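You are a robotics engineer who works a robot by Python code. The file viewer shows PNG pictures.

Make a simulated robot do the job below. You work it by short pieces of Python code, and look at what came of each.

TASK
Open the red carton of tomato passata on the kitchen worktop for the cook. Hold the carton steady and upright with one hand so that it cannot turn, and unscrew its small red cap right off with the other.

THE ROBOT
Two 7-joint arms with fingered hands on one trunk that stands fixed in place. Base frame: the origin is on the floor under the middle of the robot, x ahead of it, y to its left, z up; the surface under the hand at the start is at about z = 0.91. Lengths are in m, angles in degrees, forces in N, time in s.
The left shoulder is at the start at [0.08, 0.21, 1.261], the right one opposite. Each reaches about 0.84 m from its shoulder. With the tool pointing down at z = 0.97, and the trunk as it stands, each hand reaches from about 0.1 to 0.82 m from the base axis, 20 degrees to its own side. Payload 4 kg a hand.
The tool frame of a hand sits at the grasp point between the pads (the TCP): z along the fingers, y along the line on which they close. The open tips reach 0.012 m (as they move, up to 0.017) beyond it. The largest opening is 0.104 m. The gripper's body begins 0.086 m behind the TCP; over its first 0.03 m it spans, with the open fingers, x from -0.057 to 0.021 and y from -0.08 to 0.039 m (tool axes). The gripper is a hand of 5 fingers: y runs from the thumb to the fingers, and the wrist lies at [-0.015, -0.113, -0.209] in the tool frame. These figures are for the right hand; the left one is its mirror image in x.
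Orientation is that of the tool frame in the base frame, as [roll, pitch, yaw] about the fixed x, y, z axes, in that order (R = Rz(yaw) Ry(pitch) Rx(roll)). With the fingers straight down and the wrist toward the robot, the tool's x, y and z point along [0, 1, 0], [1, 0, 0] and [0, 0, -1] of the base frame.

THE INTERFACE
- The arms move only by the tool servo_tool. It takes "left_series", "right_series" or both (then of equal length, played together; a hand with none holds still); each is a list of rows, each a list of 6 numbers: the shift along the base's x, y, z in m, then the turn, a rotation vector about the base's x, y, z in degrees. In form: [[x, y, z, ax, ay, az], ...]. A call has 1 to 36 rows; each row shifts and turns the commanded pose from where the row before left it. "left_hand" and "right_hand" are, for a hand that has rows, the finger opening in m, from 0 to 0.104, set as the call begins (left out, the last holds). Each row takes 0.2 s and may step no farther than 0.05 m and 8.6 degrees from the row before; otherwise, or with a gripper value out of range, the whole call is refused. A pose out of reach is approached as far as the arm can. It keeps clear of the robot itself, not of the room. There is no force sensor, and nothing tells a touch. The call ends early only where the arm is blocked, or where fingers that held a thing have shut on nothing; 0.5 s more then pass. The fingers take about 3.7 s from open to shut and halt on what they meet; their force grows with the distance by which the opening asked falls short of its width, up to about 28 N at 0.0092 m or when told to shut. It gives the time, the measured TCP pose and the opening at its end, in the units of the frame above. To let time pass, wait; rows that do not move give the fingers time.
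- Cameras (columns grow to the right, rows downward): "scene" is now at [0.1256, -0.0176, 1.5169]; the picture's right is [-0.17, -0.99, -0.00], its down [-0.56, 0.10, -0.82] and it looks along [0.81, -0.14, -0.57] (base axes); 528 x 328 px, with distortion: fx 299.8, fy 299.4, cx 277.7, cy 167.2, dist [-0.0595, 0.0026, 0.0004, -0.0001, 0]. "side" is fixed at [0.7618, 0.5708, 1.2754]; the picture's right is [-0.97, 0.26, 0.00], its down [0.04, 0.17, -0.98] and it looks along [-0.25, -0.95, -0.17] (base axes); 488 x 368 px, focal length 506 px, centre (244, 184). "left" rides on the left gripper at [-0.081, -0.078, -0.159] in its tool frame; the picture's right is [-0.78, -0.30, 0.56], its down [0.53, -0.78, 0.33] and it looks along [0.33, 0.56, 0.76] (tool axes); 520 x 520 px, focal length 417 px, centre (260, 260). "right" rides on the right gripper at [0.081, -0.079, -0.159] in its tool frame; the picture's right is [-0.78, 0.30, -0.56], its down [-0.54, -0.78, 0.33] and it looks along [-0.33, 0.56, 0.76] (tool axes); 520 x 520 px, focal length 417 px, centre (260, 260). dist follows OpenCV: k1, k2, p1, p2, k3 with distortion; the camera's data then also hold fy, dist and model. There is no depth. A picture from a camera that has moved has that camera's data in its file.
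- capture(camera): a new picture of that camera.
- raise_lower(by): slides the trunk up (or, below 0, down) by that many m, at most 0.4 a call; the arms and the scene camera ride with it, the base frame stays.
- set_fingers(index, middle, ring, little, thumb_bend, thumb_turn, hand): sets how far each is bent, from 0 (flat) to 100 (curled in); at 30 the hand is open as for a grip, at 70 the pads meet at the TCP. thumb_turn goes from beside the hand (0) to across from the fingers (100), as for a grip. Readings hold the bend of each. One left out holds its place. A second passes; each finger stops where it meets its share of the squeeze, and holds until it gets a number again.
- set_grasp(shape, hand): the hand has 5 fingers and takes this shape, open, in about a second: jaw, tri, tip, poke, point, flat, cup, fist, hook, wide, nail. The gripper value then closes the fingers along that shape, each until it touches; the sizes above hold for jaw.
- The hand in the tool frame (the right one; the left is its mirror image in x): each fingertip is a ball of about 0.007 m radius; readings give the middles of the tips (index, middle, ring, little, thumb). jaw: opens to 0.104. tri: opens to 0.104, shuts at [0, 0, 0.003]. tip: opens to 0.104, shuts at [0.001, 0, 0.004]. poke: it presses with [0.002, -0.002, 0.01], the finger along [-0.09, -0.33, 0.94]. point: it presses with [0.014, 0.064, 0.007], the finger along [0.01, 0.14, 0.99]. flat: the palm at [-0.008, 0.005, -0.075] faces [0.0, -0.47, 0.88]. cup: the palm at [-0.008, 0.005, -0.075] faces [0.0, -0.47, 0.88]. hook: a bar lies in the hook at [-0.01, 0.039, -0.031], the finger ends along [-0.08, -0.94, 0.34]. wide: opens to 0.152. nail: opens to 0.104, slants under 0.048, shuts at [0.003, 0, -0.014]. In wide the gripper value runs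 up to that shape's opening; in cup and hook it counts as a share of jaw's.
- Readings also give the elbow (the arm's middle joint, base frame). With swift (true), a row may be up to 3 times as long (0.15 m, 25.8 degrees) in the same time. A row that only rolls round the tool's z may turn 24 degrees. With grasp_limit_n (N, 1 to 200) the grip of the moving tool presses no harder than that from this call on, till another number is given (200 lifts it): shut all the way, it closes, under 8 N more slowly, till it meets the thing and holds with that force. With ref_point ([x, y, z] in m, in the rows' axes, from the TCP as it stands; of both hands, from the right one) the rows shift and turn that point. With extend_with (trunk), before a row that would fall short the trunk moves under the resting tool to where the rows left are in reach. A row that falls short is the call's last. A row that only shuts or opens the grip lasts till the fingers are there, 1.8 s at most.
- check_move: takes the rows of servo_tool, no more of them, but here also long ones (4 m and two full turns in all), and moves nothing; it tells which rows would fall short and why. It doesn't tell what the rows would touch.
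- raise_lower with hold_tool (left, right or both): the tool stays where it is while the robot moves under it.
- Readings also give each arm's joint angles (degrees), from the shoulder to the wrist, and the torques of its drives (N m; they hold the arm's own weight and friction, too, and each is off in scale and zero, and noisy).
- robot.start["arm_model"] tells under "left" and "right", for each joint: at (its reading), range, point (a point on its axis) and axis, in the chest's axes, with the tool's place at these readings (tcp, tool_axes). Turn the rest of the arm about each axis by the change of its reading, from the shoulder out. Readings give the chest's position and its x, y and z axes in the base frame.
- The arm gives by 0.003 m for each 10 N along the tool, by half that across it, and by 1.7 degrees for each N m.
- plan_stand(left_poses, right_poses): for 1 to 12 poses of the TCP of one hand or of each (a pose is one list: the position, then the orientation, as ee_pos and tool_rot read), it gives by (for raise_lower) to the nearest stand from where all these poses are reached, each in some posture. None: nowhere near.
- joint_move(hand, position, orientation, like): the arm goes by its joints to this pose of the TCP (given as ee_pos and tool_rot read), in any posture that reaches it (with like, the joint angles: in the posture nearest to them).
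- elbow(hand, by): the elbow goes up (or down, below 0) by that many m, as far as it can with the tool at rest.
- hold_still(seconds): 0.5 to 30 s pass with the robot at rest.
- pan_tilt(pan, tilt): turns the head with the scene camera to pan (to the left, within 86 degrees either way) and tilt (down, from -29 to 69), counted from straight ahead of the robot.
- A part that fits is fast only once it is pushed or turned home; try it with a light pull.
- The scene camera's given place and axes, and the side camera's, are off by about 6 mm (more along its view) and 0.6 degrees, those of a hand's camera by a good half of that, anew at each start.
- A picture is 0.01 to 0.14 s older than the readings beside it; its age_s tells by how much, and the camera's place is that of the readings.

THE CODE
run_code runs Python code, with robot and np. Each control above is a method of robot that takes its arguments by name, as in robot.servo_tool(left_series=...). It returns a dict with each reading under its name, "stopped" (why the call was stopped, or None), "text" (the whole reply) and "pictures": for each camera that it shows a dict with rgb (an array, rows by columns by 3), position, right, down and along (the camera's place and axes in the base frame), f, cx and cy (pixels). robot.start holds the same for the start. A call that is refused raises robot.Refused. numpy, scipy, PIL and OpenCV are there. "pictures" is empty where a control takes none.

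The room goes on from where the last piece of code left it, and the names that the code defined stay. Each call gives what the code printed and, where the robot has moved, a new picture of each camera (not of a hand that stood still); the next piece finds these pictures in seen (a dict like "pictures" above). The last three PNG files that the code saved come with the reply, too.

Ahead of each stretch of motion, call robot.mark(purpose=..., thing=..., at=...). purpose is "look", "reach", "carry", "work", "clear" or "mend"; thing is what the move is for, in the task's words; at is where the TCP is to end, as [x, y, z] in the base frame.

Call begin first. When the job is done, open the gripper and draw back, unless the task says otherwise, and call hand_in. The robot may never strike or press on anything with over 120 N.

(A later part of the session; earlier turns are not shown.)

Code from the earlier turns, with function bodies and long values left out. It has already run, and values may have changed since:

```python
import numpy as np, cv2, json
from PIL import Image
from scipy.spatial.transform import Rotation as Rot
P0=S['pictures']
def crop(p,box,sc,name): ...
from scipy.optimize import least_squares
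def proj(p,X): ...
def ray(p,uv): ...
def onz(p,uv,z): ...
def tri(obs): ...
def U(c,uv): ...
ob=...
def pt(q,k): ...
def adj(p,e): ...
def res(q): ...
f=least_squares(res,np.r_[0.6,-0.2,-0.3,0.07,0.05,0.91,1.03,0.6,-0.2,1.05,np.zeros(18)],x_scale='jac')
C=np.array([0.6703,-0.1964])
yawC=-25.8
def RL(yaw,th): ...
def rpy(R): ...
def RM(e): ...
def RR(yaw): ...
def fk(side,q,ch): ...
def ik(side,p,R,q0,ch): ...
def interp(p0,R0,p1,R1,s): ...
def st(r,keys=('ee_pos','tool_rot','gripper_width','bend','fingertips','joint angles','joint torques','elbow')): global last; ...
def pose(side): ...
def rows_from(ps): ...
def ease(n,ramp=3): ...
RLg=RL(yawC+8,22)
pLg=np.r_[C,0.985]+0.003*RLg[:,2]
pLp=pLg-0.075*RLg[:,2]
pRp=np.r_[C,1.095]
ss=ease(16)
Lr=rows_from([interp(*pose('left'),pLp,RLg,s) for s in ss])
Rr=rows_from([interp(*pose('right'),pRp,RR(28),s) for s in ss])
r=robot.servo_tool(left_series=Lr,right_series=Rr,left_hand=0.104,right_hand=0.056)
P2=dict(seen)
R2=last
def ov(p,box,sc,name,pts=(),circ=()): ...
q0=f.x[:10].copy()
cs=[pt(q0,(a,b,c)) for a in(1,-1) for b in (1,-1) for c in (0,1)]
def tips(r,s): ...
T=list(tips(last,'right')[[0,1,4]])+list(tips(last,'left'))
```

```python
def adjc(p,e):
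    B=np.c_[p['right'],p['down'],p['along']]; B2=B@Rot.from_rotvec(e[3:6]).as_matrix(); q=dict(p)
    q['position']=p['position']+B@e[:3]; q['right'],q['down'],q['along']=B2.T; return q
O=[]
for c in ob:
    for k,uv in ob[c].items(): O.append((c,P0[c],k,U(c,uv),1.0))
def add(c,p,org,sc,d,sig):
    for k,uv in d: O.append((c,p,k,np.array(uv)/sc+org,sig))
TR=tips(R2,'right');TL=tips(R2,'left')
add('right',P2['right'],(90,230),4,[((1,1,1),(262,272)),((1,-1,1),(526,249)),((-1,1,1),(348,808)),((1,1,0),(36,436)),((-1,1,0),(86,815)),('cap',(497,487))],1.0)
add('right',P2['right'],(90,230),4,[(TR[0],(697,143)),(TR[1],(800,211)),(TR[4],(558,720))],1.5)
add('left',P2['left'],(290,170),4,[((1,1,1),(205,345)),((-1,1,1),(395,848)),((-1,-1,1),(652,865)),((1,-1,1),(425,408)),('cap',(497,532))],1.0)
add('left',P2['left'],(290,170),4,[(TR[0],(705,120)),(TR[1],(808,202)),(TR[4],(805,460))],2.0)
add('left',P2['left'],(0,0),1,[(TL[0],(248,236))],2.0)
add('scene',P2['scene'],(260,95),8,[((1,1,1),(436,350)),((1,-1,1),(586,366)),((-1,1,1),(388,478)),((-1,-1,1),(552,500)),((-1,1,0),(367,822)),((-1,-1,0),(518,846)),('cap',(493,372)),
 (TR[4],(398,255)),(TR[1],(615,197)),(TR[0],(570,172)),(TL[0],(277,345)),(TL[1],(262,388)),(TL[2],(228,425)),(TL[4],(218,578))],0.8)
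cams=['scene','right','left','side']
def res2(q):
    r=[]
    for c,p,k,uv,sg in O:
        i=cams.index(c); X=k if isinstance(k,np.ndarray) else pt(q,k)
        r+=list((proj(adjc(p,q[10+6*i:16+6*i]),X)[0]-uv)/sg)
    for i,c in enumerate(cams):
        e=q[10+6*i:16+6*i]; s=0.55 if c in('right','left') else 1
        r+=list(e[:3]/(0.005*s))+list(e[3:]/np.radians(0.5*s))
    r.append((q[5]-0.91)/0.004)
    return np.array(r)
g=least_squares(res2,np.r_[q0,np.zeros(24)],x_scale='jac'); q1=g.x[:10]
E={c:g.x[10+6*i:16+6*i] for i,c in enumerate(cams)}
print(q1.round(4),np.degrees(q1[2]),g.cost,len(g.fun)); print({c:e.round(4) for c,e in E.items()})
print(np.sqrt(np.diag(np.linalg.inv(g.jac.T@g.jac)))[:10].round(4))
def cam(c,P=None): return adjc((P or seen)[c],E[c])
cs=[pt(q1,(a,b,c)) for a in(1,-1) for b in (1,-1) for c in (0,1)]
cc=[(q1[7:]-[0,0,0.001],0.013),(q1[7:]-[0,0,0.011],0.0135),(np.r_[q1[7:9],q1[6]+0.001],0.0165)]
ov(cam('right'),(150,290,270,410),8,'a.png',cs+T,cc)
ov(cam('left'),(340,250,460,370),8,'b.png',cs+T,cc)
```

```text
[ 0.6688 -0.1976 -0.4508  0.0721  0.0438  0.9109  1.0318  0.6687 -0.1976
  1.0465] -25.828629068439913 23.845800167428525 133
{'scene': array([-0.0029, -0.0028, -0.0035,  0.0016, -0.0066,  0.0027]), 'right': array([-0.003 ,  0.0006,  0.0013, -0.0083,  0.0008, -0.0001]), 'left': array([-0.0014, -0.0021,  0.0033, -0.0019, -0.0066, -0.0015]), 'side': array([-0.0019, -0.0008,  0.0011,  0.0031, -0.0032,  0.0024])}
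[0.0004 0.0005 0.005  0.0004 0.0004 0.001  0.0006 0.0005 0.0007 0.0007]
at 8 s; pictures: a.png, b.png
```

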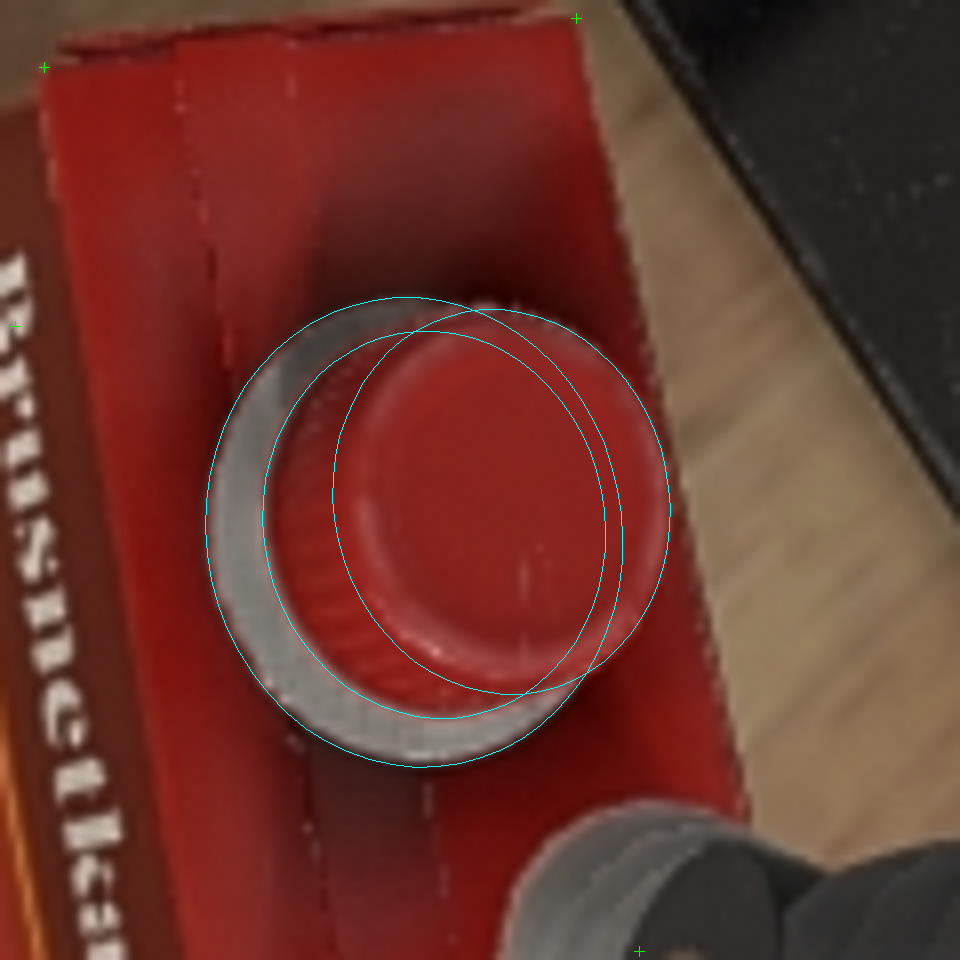

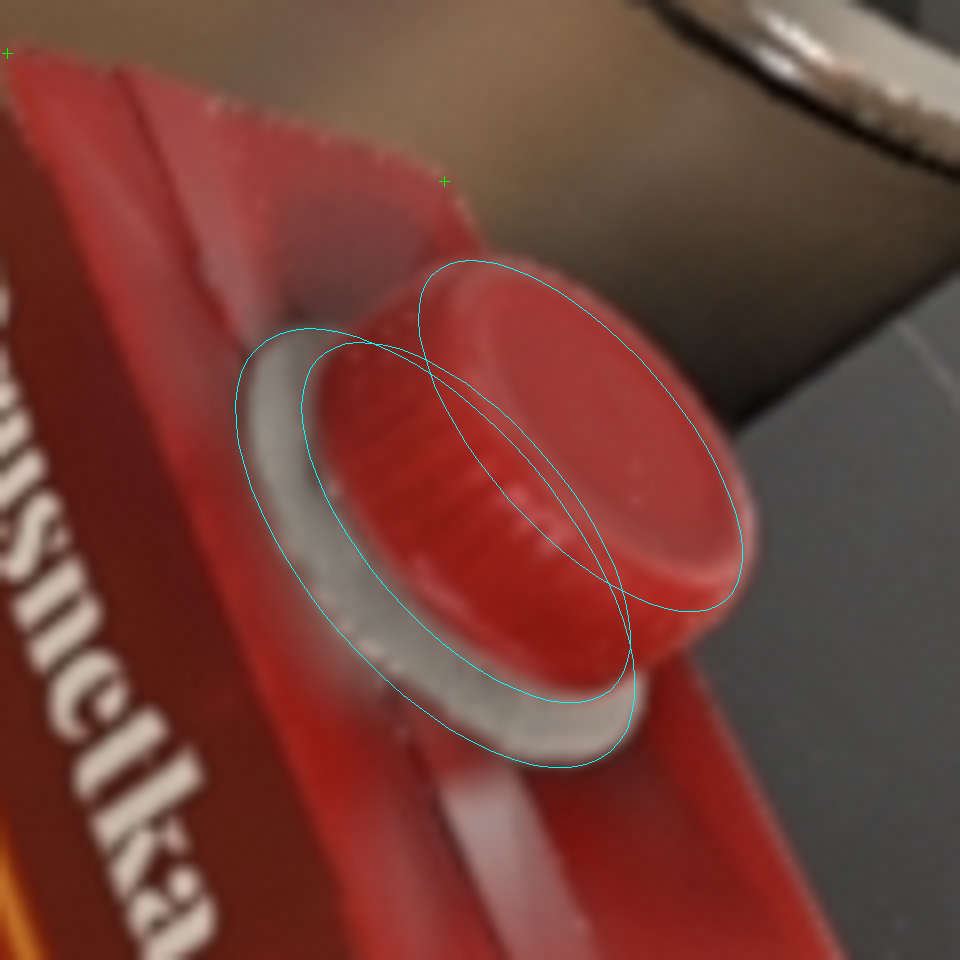

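```python
C=q1[:2].copy(); pLg=np.r_[C,0.985]+0.002*RLg[:,2]
robot.mark(purpose='reach',thing='red carton of tomato passata',at=[float(x) for x in pLg])
r=robot.servo_tool(left_series=rows_from([interp(pLp,RLg,pLg,RLg,s) for s in ease(7,2)]))
print(r['stopped'],r['left_ee_pos'],pLg)
if r['stopped'] is None and np.linalg.norm(np.array(r['left_ee_pos'])-pLg)<0.003:
    r=robot.servo_tool(left_series=[[0]*6]*2,left_hand=0.058,grasp_limit_n=22)
st(r)
```

```text
None [0.6673, -0.1983, 0.9848] [ 0.66823306 -0.19941089  0.98425079]
stopped None t 10.9 chest [0.0042, -0.0013, 1.1109]
  left ee_pos [0.6671, -0.1982, 0.9851]
  left tool_rot [-179.8, 68.1, 72.1]
  left gripper_width 0.0729
  left bend [43.0, 43.0, 42.0, 46.0, 42.0, 99.0]
  left fingertips [[-0.0067, 0.0407, 0.0042], [0.011, 0.0432, 0.0044], [0.0282, 0.0437, 0.0002], [0.0423, 0.0411, -0.012], [-0.0005, -0.0423, 0.0043]]
  left joint angles [-32.6, 78.3, 68.6, 29.8, 5.1, -65.1, -5.4]
  left joint torques [-0.76, 13.1, -1.17, 2.38, 0.83, 0.36, -0.12]
  left elbow [0.3167, 0.0358, 1.0424]
  right ee_pos [0.6708, -0.1964, 1.0952]
  right tool_rot [179.8, 0.0, 28.0]
  right gripper_width 0.0551
  right bend [49.0, 48.0, 95.0, 96.0, 49.0, 100.0]
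  right fingertips [[0.0089, 0.0346, 0.0037], [-0.0075, 0.0349, 0.0044], [-0.0249, -0.0077, -0.0547], [-0.0368, -0.0083, -0.0617], [0.0007, -0.0355, 0.0033]]
  right joint angles [5.3, 107.3, -77.1, 32.8, 49.3, -107.6, 77.8]
  right joint torques [0.16, 11.15, 0.78, -0.3, -1.16, 0.24, -0.09]
  right elbow [0.3642, -0.2552, 1.1973]
at 11 s; pictures: scene, left, side
```

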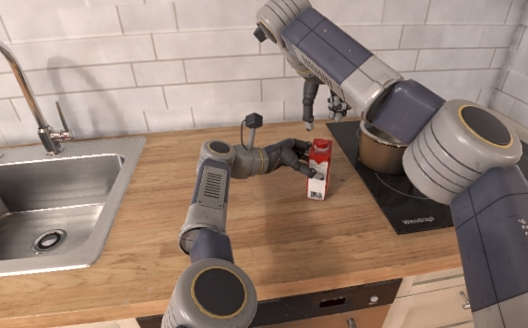

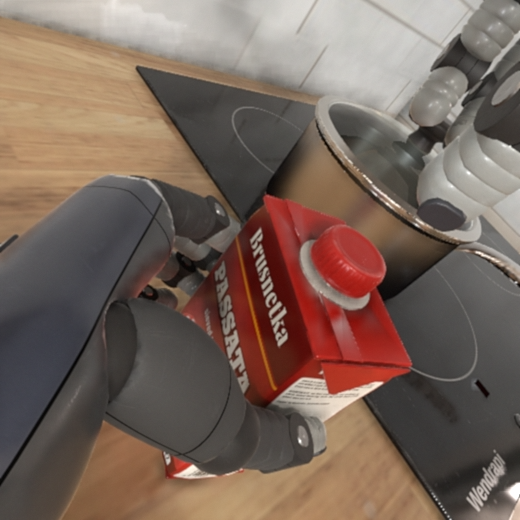

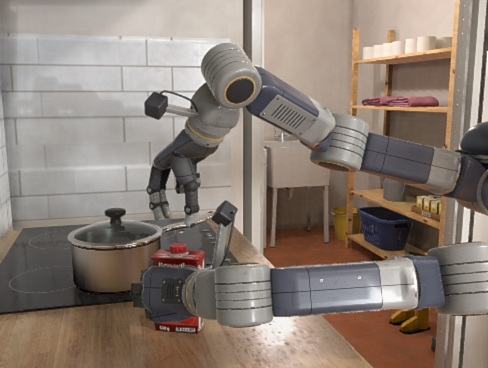

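```python
P3={'right':robot.capture(camera='right')['pictures']['right'],'left':robot.capture(camera='left')['pictures']['left']}
T=list(tips(last,'right')[[0,1,4]])+list(tips(last,'left'))
ov(cam('right',P3),(70,250,290,470),4,'a.png',cs+T,cc)
ov(cam('left',P3),(230,170,470,410),4,'b.png',cs+T,cc)
```

```text
at 11 s; pictures: a.png, b.png
```

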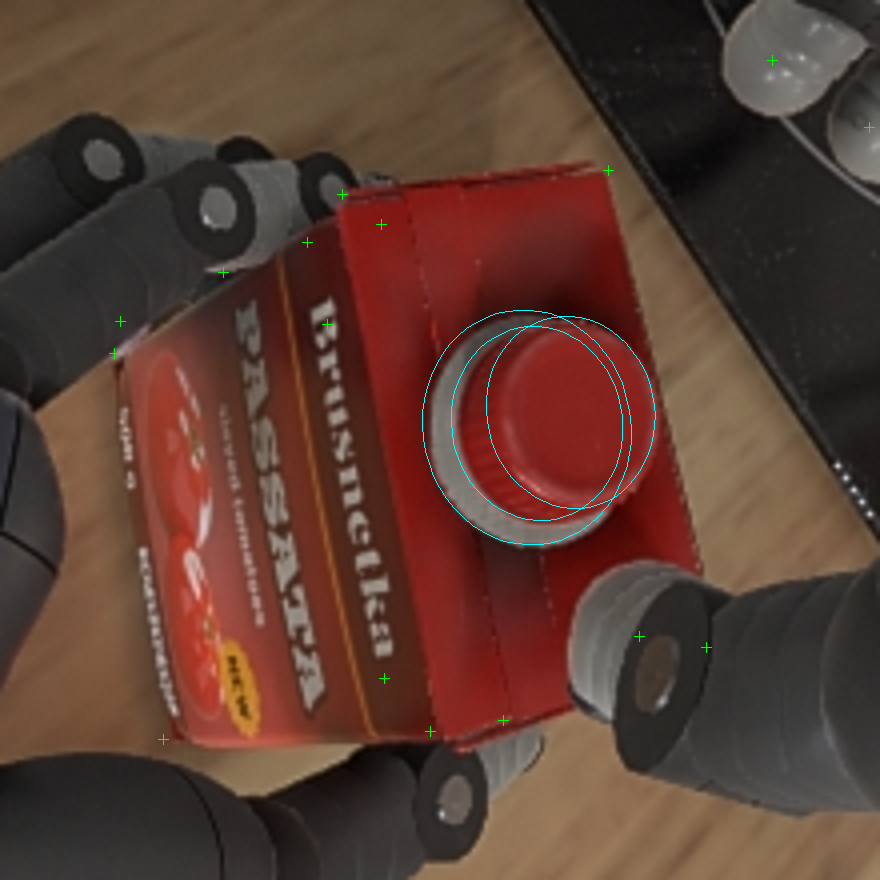

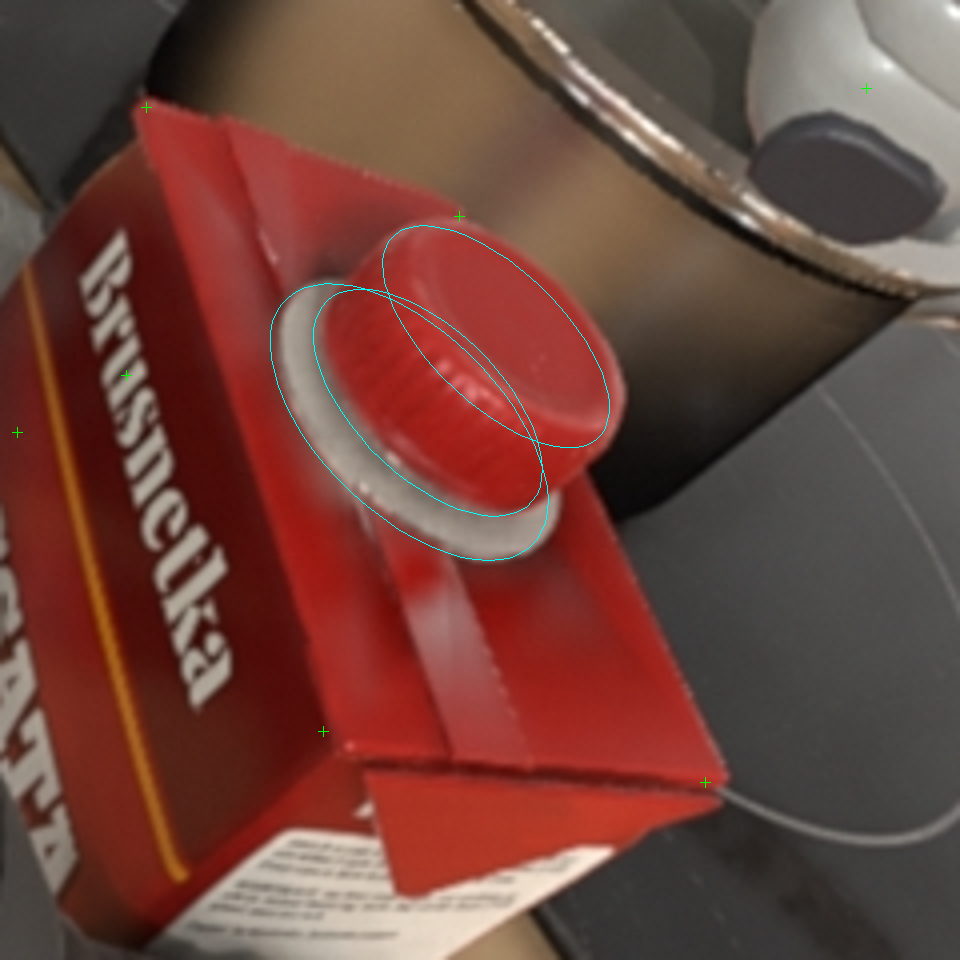

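```python
cap=np.array([0.6681,-0.1982]); off=np.array([0.0007,0.0005,0]); zc=1.0457
def PR(yaw,z): 
    R=RR(yaw); return np.r_[cap,z]-R@off,R
robot.mark(purpose='reach',thing='small red cap',at=[float(x) for x in PR(28,zc)[0]])
r=robot.servo_tool(right_series=rows_from([interp(*pose('right'),*PR(28,zc),s) for s in ease(6,2)]),right_hand=0.044)
print(r['stopped'],r['right_ee_pos'],PR(28,zc)[0])
if r['stopped'] is None and np.linalg.norm(np.array(r['right_ee_pos'])-PR(28,zc)[0])<0.0015:
    r=robot.servo_tool(right_series=[[0]*6]*2,right_hand=0.0,grasp_limit_n=200)
st(r)
```

```text
None [0.6652, -0.1982, 1.0435] [ 0.6672472  -0.19808716  1.0457    ]
stopped None t 12.4 chest [0.0032, -0.0019, 1.1115]
  left ee_pos [0.6672, -0.1983, 0.9851]
  left tool_rot [180.0, 68.1, 71.9]
  left gripper_width 0.0727
  left bend [43.0, 43.0, 42.0, 46.0, 42.0, 99.0]
  left fingertips [[-0.0067, 0.0407, 0.0042], [0.011, 0.0432, 0.0044], [0.027, 0.0444, -0.0003], [0.0423, 0.0411, -0.012], [-0.0005, -0.0423, 0.0043]]
  left joint angles [-32.6, 78.2, 68.7, 29.7, 5.2, -65.0, -5.5]
  left joint torques [-0.38, 13.08, -1.03, 2.49, 0.8, 0.35, -0.07]
  left elbow [0.3167, 0.0358, 1.0424]
  right ee_pos [0.6652, -0.1982, 1.0435]
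  right tool_rot [-179.9, 0.4, 27.9]
  right gripper_width 0.0439
  right bend [53.0, 53.0, 95.0, 96.0, 52.0, 100.0]
  right fingertips [[0.0091, 0.0289, 0.0046], [-0.0083, 0.0287, 0.0038], [-0.0249, -0.0077, -0.0547], [-0.0368, -0.0083, -0.0617], [0.0009, -0.029, 0.0029]]
  right joint angles [9.4, 101.9, -78.1, 41.4, 50.4, -106.6, 83.6]
  right joint torques [0.67, 10.98, 1.91, -0.39, -1.15, 0.04, -0.02]
  right elbow [0.368, -0.28, 1.1675]
at 12 s; pictures: scene, right, side
```

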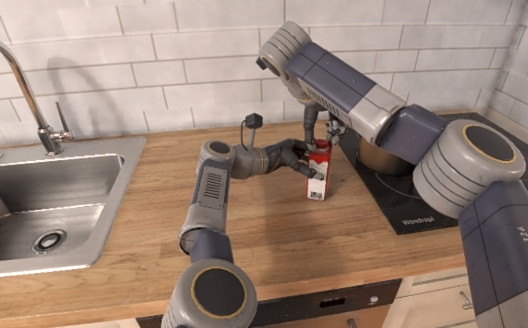

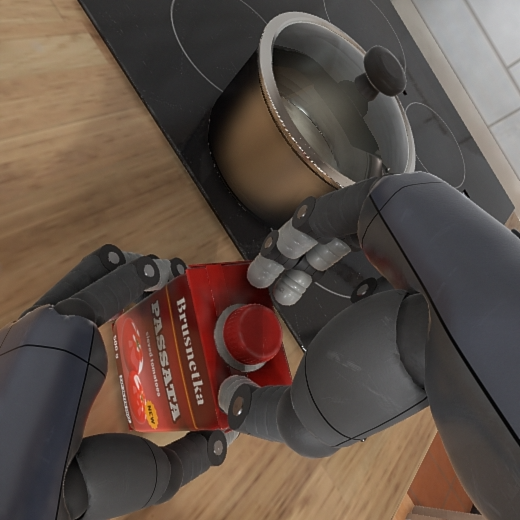

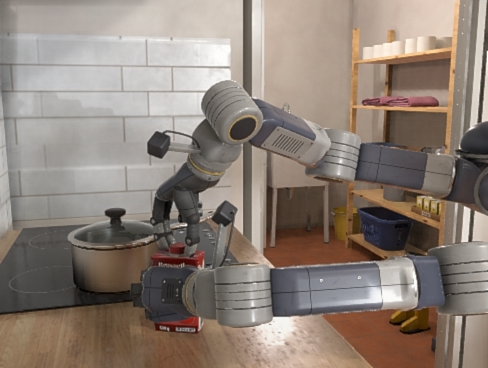

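```python
def look(zoff=0):
    global P3
    P3={'right':robot.capture(camera='right')['pictures']['right'],'left':robot.capture(camera='left')['pictures']['left']}
    T=list(tips(last,'right')[[0,1,4]])
    cc=[(np.r_[cap,1.0458+zoff],0.013),(np.r_[cap,1.036+zoff],0.0133),(np.r_[cap,1.033],0.0165)]
    ov(cam('right',P3),(130,230,350,450),4,'a.png',cs+T,cc)
    ov(cam('left',P3),(230,150,470,410),4,'b.png',cs+T,cc)
look()
print(robot.check_move(right_series=[[0]*6])['text']); print(tips(last,'right').round(4))
```

```text
every row is in reach
right fingertips at the last pose, as now bent (base frame): [[0.688, -0.22, 1.041], [0.673, -0.228, 1.041], [0.641, -0.204, 1.1], [0.63, -0.209, 1.107], [0.653, -0.173, 1.042]]
[[ 0.6867 -0.2195  1.0388]
 [ 0.6713 -0.2275  1.0397]
 [ 0.64   -0.203   1.0984]
 [ 0.6292 -0.208   1.1055]
 [ 0.6524 -0.1722  1.0406]]
at 12 s; pictures: scene, side, a.png, b.png
```

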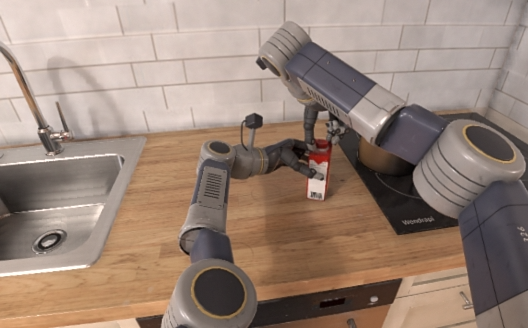

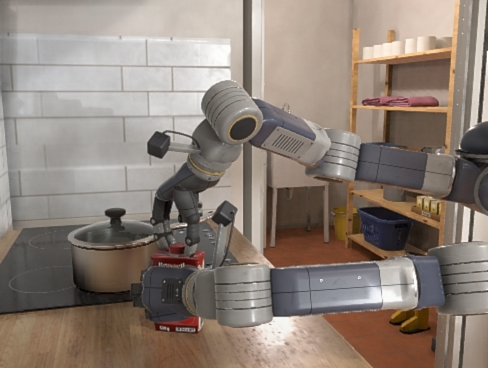

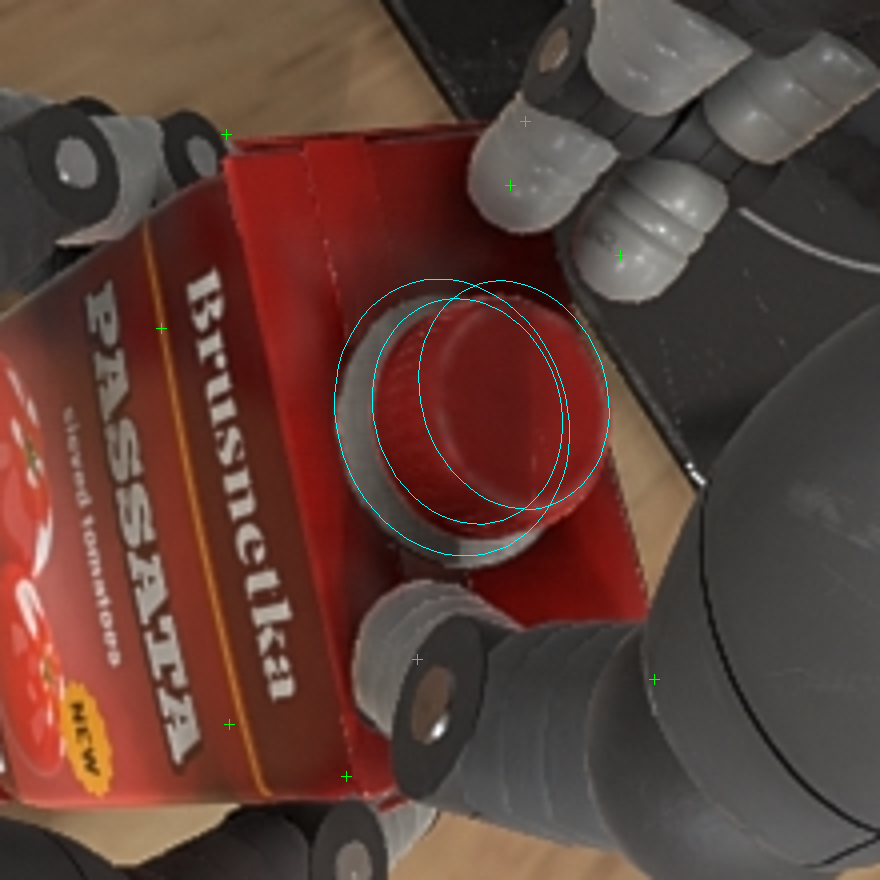

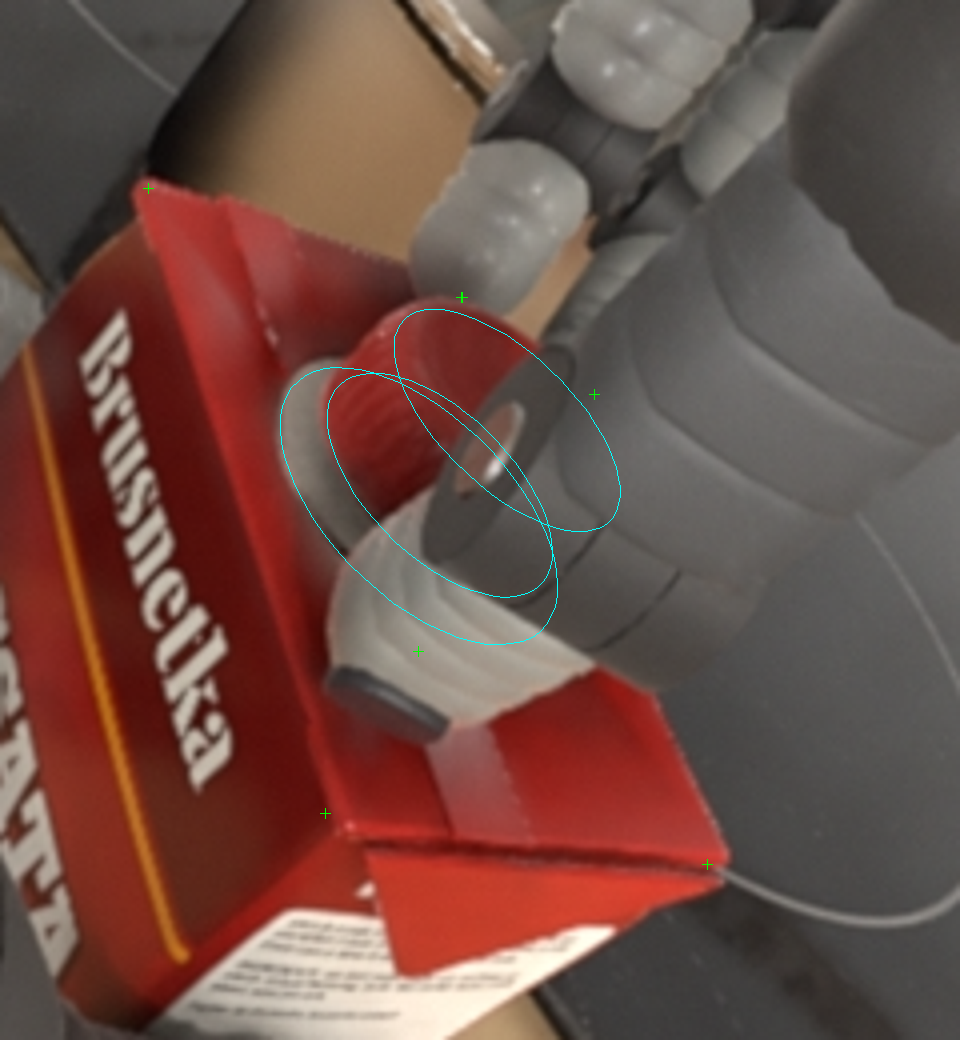

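```python
r=robot.servo_tool(right_series=[[0]*6],right_hand=0.0,grasp_limit_n=200)
st(r); look()
```

```text
stopped None t 14.3 chest [0.0033, -0.0019, 1.1115]
  left ee_pos [0.6674, -0.1981, 0.9851]
  left tool_rot [-179.8, 68.1, 72.1]
  left gripper_width 0.0714
  left bend [43.0, 43.0, 42.0, 46.0, 44.0, 99.0]
  left fingertips [[-0.0067, 0.0407, 0.0042], [0.011, 0.0432, 0.0044], [0.0282, 0.0433, -0.0006], [0.0423, 0.0411, -0.012], [0.0002, -0.0415, 0.0026]]
  left joint angles [-32.6, 78.2, 68.7, 29.7, 5.2, -65.0, -5.4]
  left joint torques [-0.68, 13.25, -0.69, 2.55, 0.86, 0.19, -0.15]
  left elbow [0.3167, 0.0358, 1.0424]
  right ee_pos [0.6652, -0.1982, 1.0434]
  right tool_rot [-179.9, 0.4, 27.9]
  right gripper_width 0.0179
  right bend [63.0, 65.0, 98.0, 100.0, 61.0, 100.0]
  right fingertips [[0.0089, 0.015, 0.0042], [-0.0074, 0.0136, 0.0029], [-0.0251, -0.0069, -0.0595], [-0.0362, -0.0072, -0.0677], [0.0, -0.0192, 0.0035]]
  right joint angles [9.5, 101.9, -78.1, 41.5, 50.4, -106.7, 83.6]
  right joint torques [-0.24, 12.02, 1.83, -0.36, -1.24, 0.13, -0.03]
  right elbow [0.368, -0.28, 1.1675]
at 14 s; pictures: scene, right, side, a.png, b.png
```

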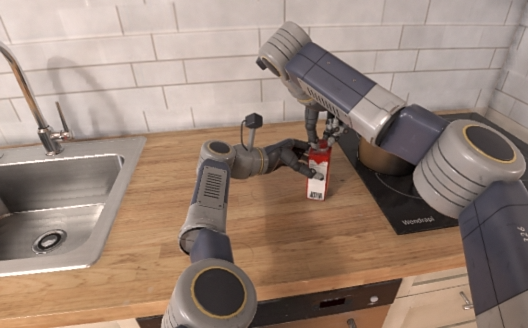

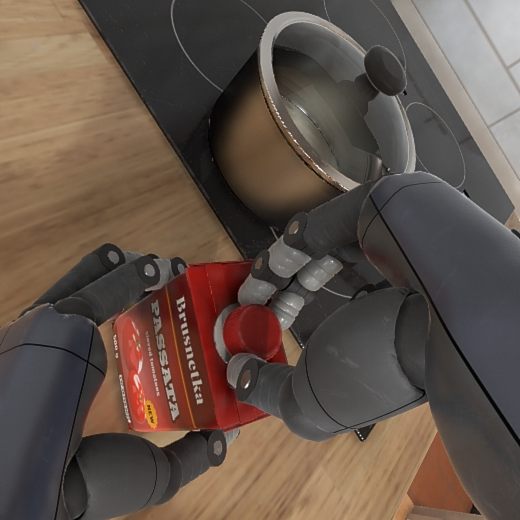

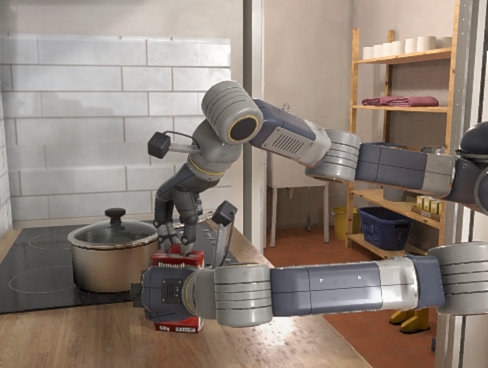

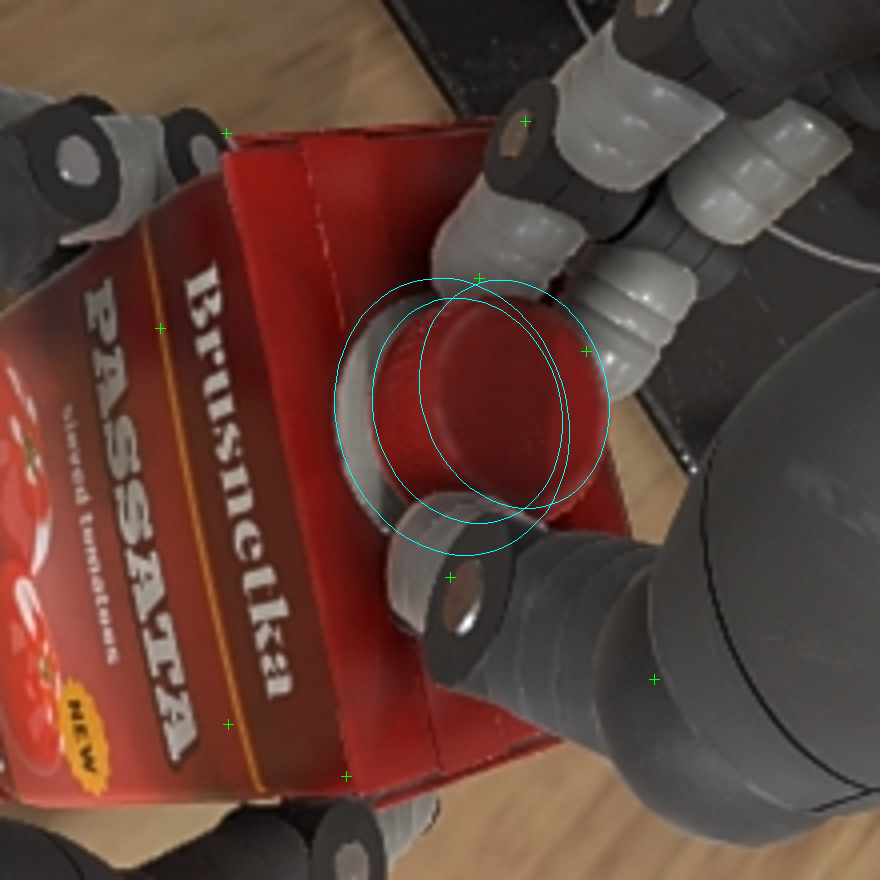

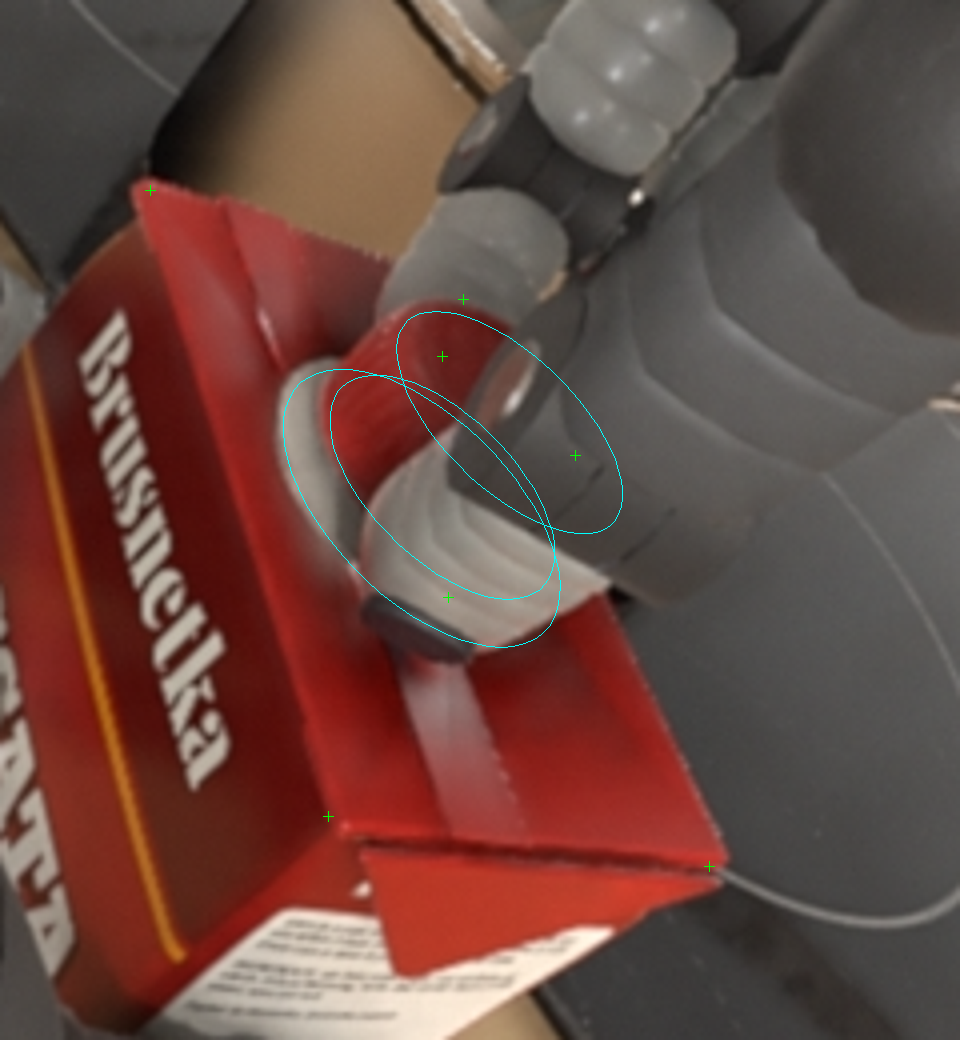

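```python
P4=dict(P3)
off=np.array([0.0005,-0.0008,0])
def turn_rows(y0,y1,dz,n,ramp=2):
    return rows_from([PR(y0+(y1-y0)*s,dz*s) for s in ease(n,ramp)])
print(robot.check_move(right_series=turn_rows(28,153,0.001,20))['text'][:100])
robot.mark(purpose='work',thing='small red cap',at=[float(x) for x in PR(153,zc+0.001)[0]])
r=robot.servo_tool(right_series=turn_rows(28,68,0.0003,8,3)); st(r); look()
```

```text
every row is in reach
right fingertips at the last pose, as now bent (base frame): [[0.666, -0.179, 
stopped None t 16.2 chest [0.0031, -0.0019, 1.1115]
  left ee_pos [0.668, -0.1958, 0.986]
  left tool_rot [-179.8, 68.2, 72.9]
  left gripper_width 0.0709
  left bend [43.0, 43.0, 43.0, 46.0, 44.0, 99.0]
  left fingertips [[-0.0067, 0.0407, 0.0042], [0.011, 0.0432, 0.0044], [0.0282, 0.0433, -0.0006], [0.0423, 0.0411, -0.012], [-0.0015, -0.0417, 0.0044]]
  left joint angles [-32.9, 78.1, 68.7, 30.4, 5.2, -64.7, -5.2]
  left joint torques [-4.12, 12.01, -1.45, 1.69, 0.52, -0.38, -0.2]
  left elbow [0.3154, 0.0353, 1.0442]
  right ee_pos [0.6668, -0.1989, 1.0441]
  right tool_rot [-180.0, 0.1, 67.3]
  right gripper_width 0.0152
  right bend [61.0, 70.0, 100.0, 100.0, 62.0, 98.0]
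  right fingertips [[0.0108, 0.0172, 0.0049], [-0.0108, 0.0095, 0.0023], [-0.0251, -0.0052, -0.0644], [-0.0367, -0.0051, -0.0704], [0.0074, -0.0161, 0.0023]]
  right joint angles [25.1, 98.8, -71.5, 61.3, 57.2, -89.9, 54.4]
  right joint torques [-1.79, 10.28, 3.76, 0.56, -0.33, 1.03, -0.22]
  right elbow [0.3423, -0.3525, 1.1526]
at 16 s; pictures: scene, right, side, a.png, b.png
```

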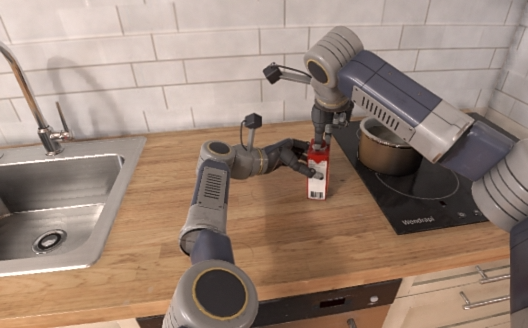

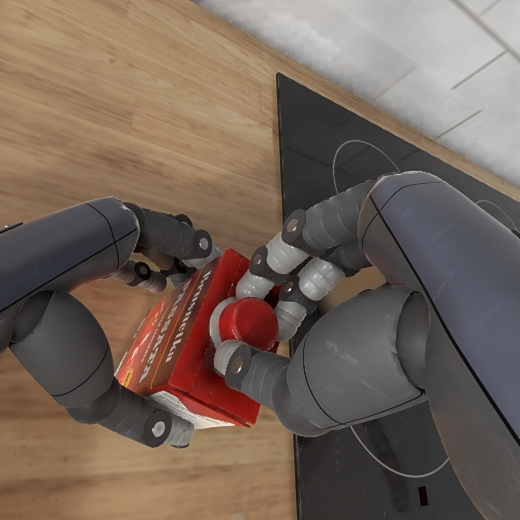

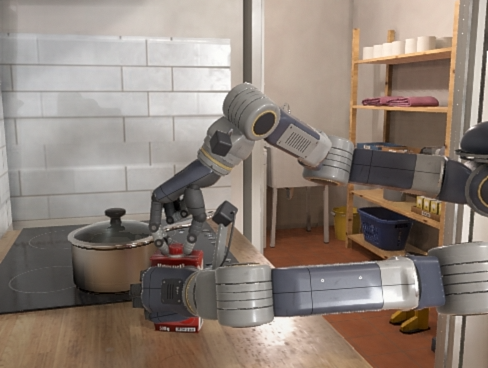

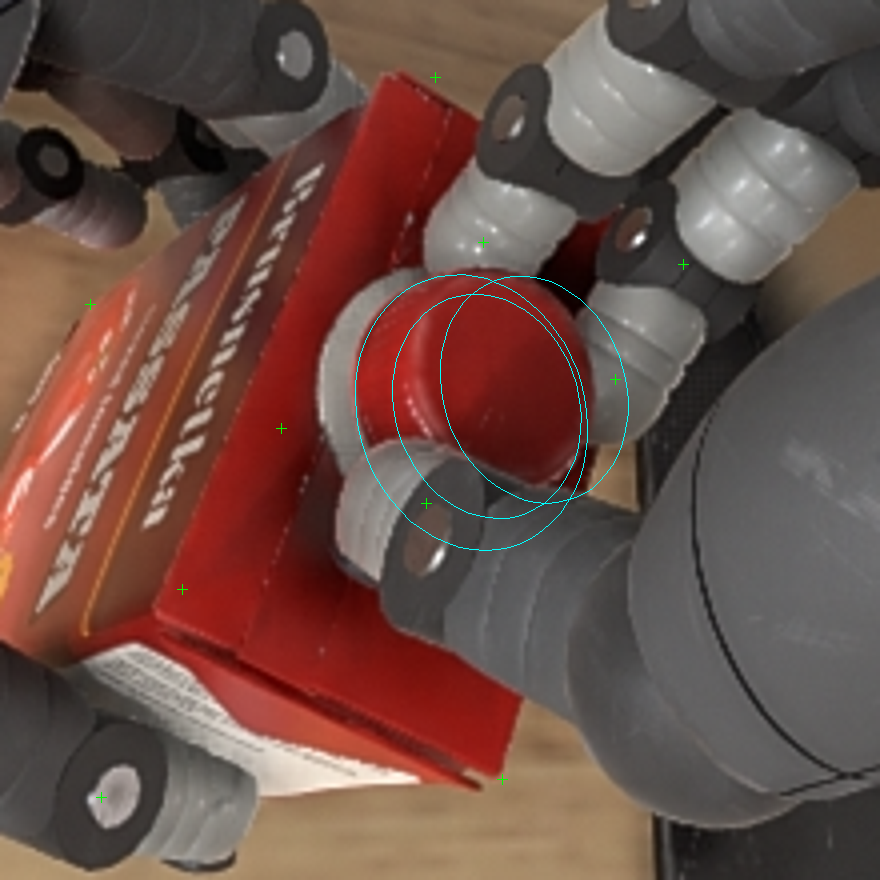

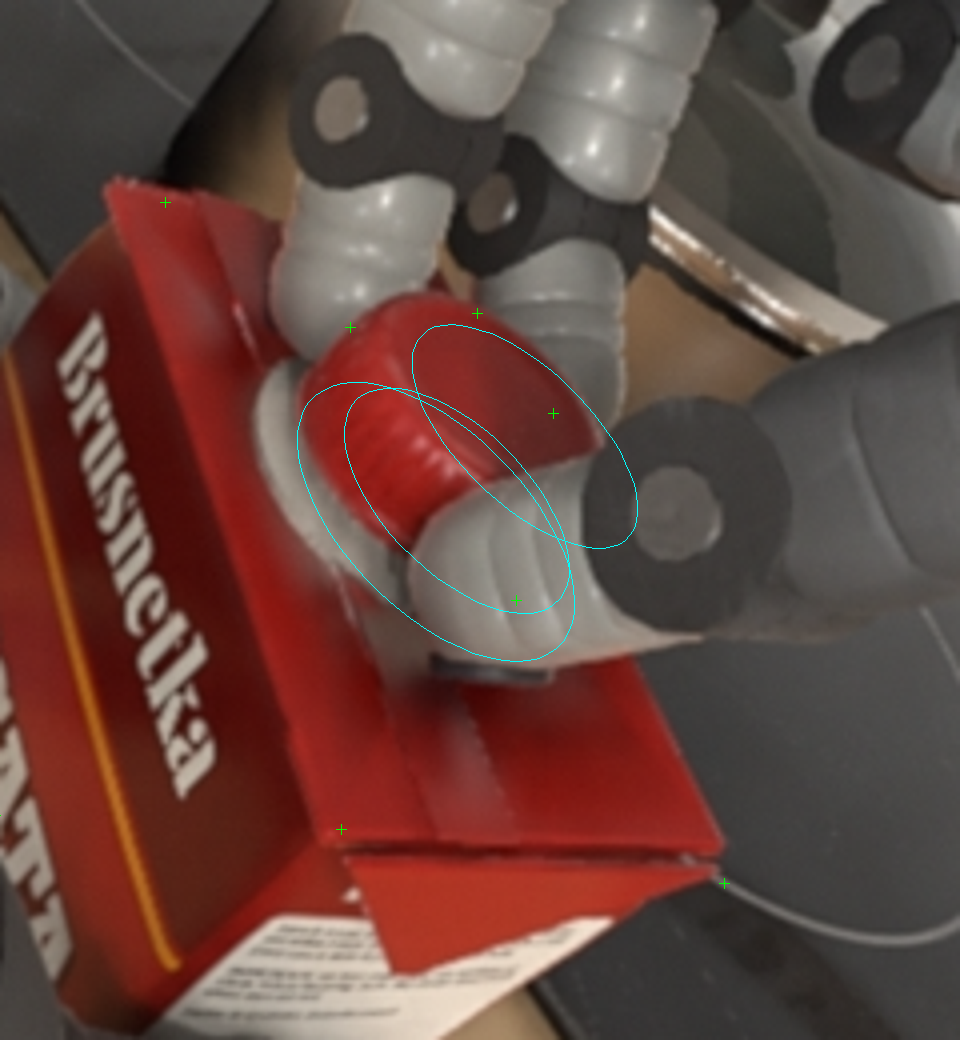

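```python
P5=dict(P3)
def rect(p,c,z,half=0.02,n=480,enh=True):
    g=np.linspace(half,-half,n); X,Y=np.meshgrid(g,g,indexing='ij')
    uv=proj(p,np.c_[c[0]+X.ravel(),c[1]+Y.ravel(),np.full(n*n,z)]).reshape(n,n,2).astype(np.float32)-0.5
    im=cv2.remap(p['rgb'].astype(np.float32),uv[...,0],uv[...,1],cv2.INTER_CUBIC)
    if enh:
        a=im[...,1]+im[...,2]; a=a-cv2.GaussianBlur(a,(0,0),20); im=np.repeat((128+a*6)[...,None],3,2)
    return np.clip(im,0,255).astype(np.uint8)
def avg(c,n=4):
    ps=[robot.capture(camera=c)['pictures'][c] for _ in range(n)]; p=dict(ps[0]); p['rgb']=np.mean([x['rgb'] for x in ps],0).round().astype(np.uint8); return p
rowsim=[]
for e in (False,True):
    rowsim.append(np.hstack([rect(cam('right',P),cap,1.0468,enh=e) for P in (P2,P4,P5)]))
Image.fromarray(np.vstack(rowsim)).save('c.png')
```

```text
at 16 s; pictures: c.png
```

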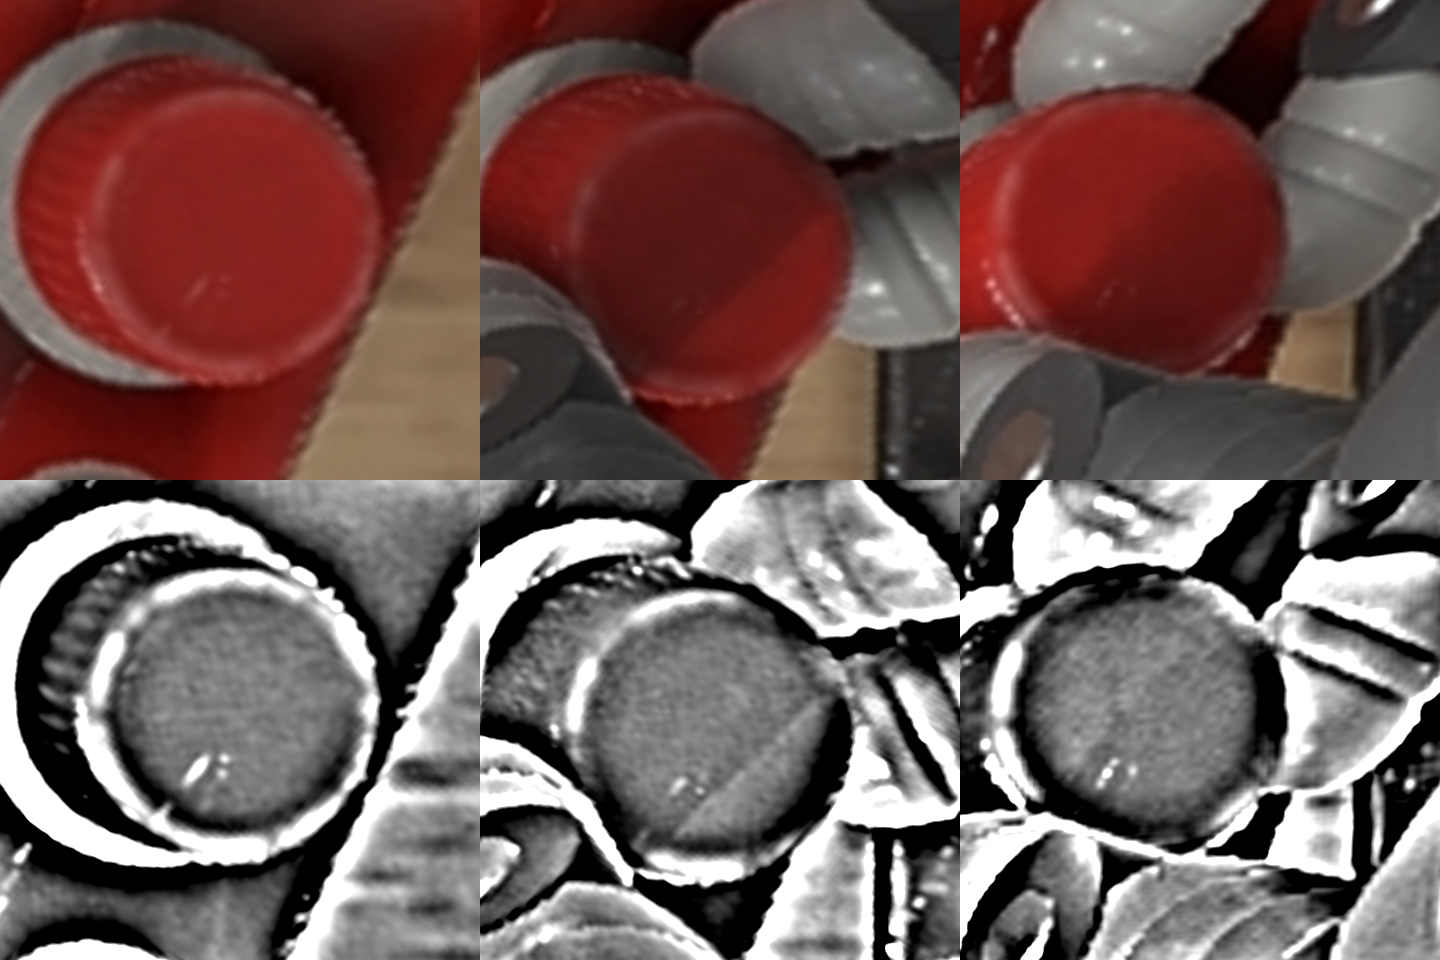

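```python
r=robot.capture(camera='side'); print(r.keys())
def jac(side,q,P):
    ch=np.array(last['chest position']); p,R,_=fk(side,q,ch); J=np.zeros((6,7)); loc=R.T@(P-p)
    for i in range(7):
        d=np.array(q,float); d[i]+=0.01; p2,R2_,_=fk(side,d,ch)
        J[:3,i]=(p2+R2_@loc-P)/np.radians(0.01); J[3:,i]=Rot.from_matrix(R2_@R.T).as_rotvec()/np.radians(0.01)
    return J
J=jac('left',last['left_joint angles'],np.r_[cap-[0.004,0],1.041])
dt=np.array(last['left_joint torques'])-[-0.61,13.14,-0.96,2.47,0.83,0.30,-0.11]
W=1/np.array([.3,.3,.25,.15,.06,.08,.04])
A=J.T*W[:,None]; print(np.linalg.lstsq(A,dt*W,rcond=None)[0].round(2),np.sqrt(np.diag(np.linalg.inv(A.T@A))).round(2))
A=A[:,[0,1,2,5]]; print(np.linalg.lstsq(A,dt*W,rcond=None)[0].round(2),np.sqrt(np.diag(np.linalg.inv(A.T@A))).round(2))
print(jac('right',last['right_joint angles'],np.r_[cap-[0.004,0],1.041]).round(3))
```

```text
dict_keys(['stopped', 'text', 'taken', 'pictures'])
[-15.23  -0.28   0.14   0.34   0.1    2.89] [2.22 0.59 0.51 0.14 0.06 0.49]
[-14.86  -0.18  -0.98   2.81] [2.09 0.59 0.22 0.45]
[[ 0.012  0.064  0.028 -0.12  -0.111  0.185  0.026]
 [-0.584 -0.029  0.153  0.274  0.2    0.136  0.031]
 [-0.001  0.523  0.254  0.031 -0.088  0.075  0.008]
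 [ 0.    -0.424  0.895 -0.266  0.744  0.371  0.557]
 [ 0.    -0.906 -0.419 -0.226  0.57  -0.786 -0.237]
 [-1.    -0.     0.153  0.937  0.349  0.494 -0.796]]
at 16 s; pictures: none, as the robot has not moved
```

```python
def capview(Ps,z=1.0468):
    Image.fromarray(np.vstack([np.hstack([rect(cam('right',P),cap,z,enh=e) for P in Ps]) for e in (False,True)])).save('c.png')
r=robot.servo_tool(right_series=turn_rows(68,98,0.0002,6,2)); st(r); look(); P6=dict(P3); capview([P5,P6])
```

```text
stopped None t 17.9 chest [0.0032, -0.002, 1.1112]
  left ee_pos [0.6664, -0.1994, 0.9844]
  left tool_rot [179.7, 67.9, 71.8]
  left gripper_width 0.071
  left bend [43.0, 43.0, 42.0, 46.0, 44.0, 99.0]
  left fingertips [[-0.0059, 0.0407, 0.0053], [0.011, 0.0432, 0.0044], [0.0267, 0.044, 0.0], [0.0423, 0.0411, -0.012], [-0.0002, -0.0414, 0.003]]
  left joint angles [-32.9, 78.2, 68.5, 30.0, 5.2, -64.8, -5.5]
  left joint torques [0.92, 13.2, -1.3, 3.35, 0.59, 0.65, -0.18]
  left elbow [0.3148, 0.0363, 1.0429]
  right ee_pos [0.6673, -0.1978, 1.0438]
  right tool_rot [-179.9, 0.1, 98.2]
  right gripper_width 0.0147
  right bend [68.0, 63.0, 100.0, 100.0, 62.0, 100.0]
  right fingertips [[0.0109, 0.0112, 0.0036], [-0.0074, 0.0153, 0.004], [-0.0253, -0.0034, -0.0664], [-0.0367, -0.0051, -0.0704], [-0.0128, -0.015, 0.0]]
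  right joint angles [31.0, 94.9, -64.7, 61.8, 68.7, -79.7, 20.2]
  right joint torques [1.43, 10.62, 3.25, -0.08, -0.6, 0.19, -0.16]
  right elbow [0.3262, -0.3799, 1.1263]
at 18 s; pictures: scene, right, side, a.png, b.png, c.png
```

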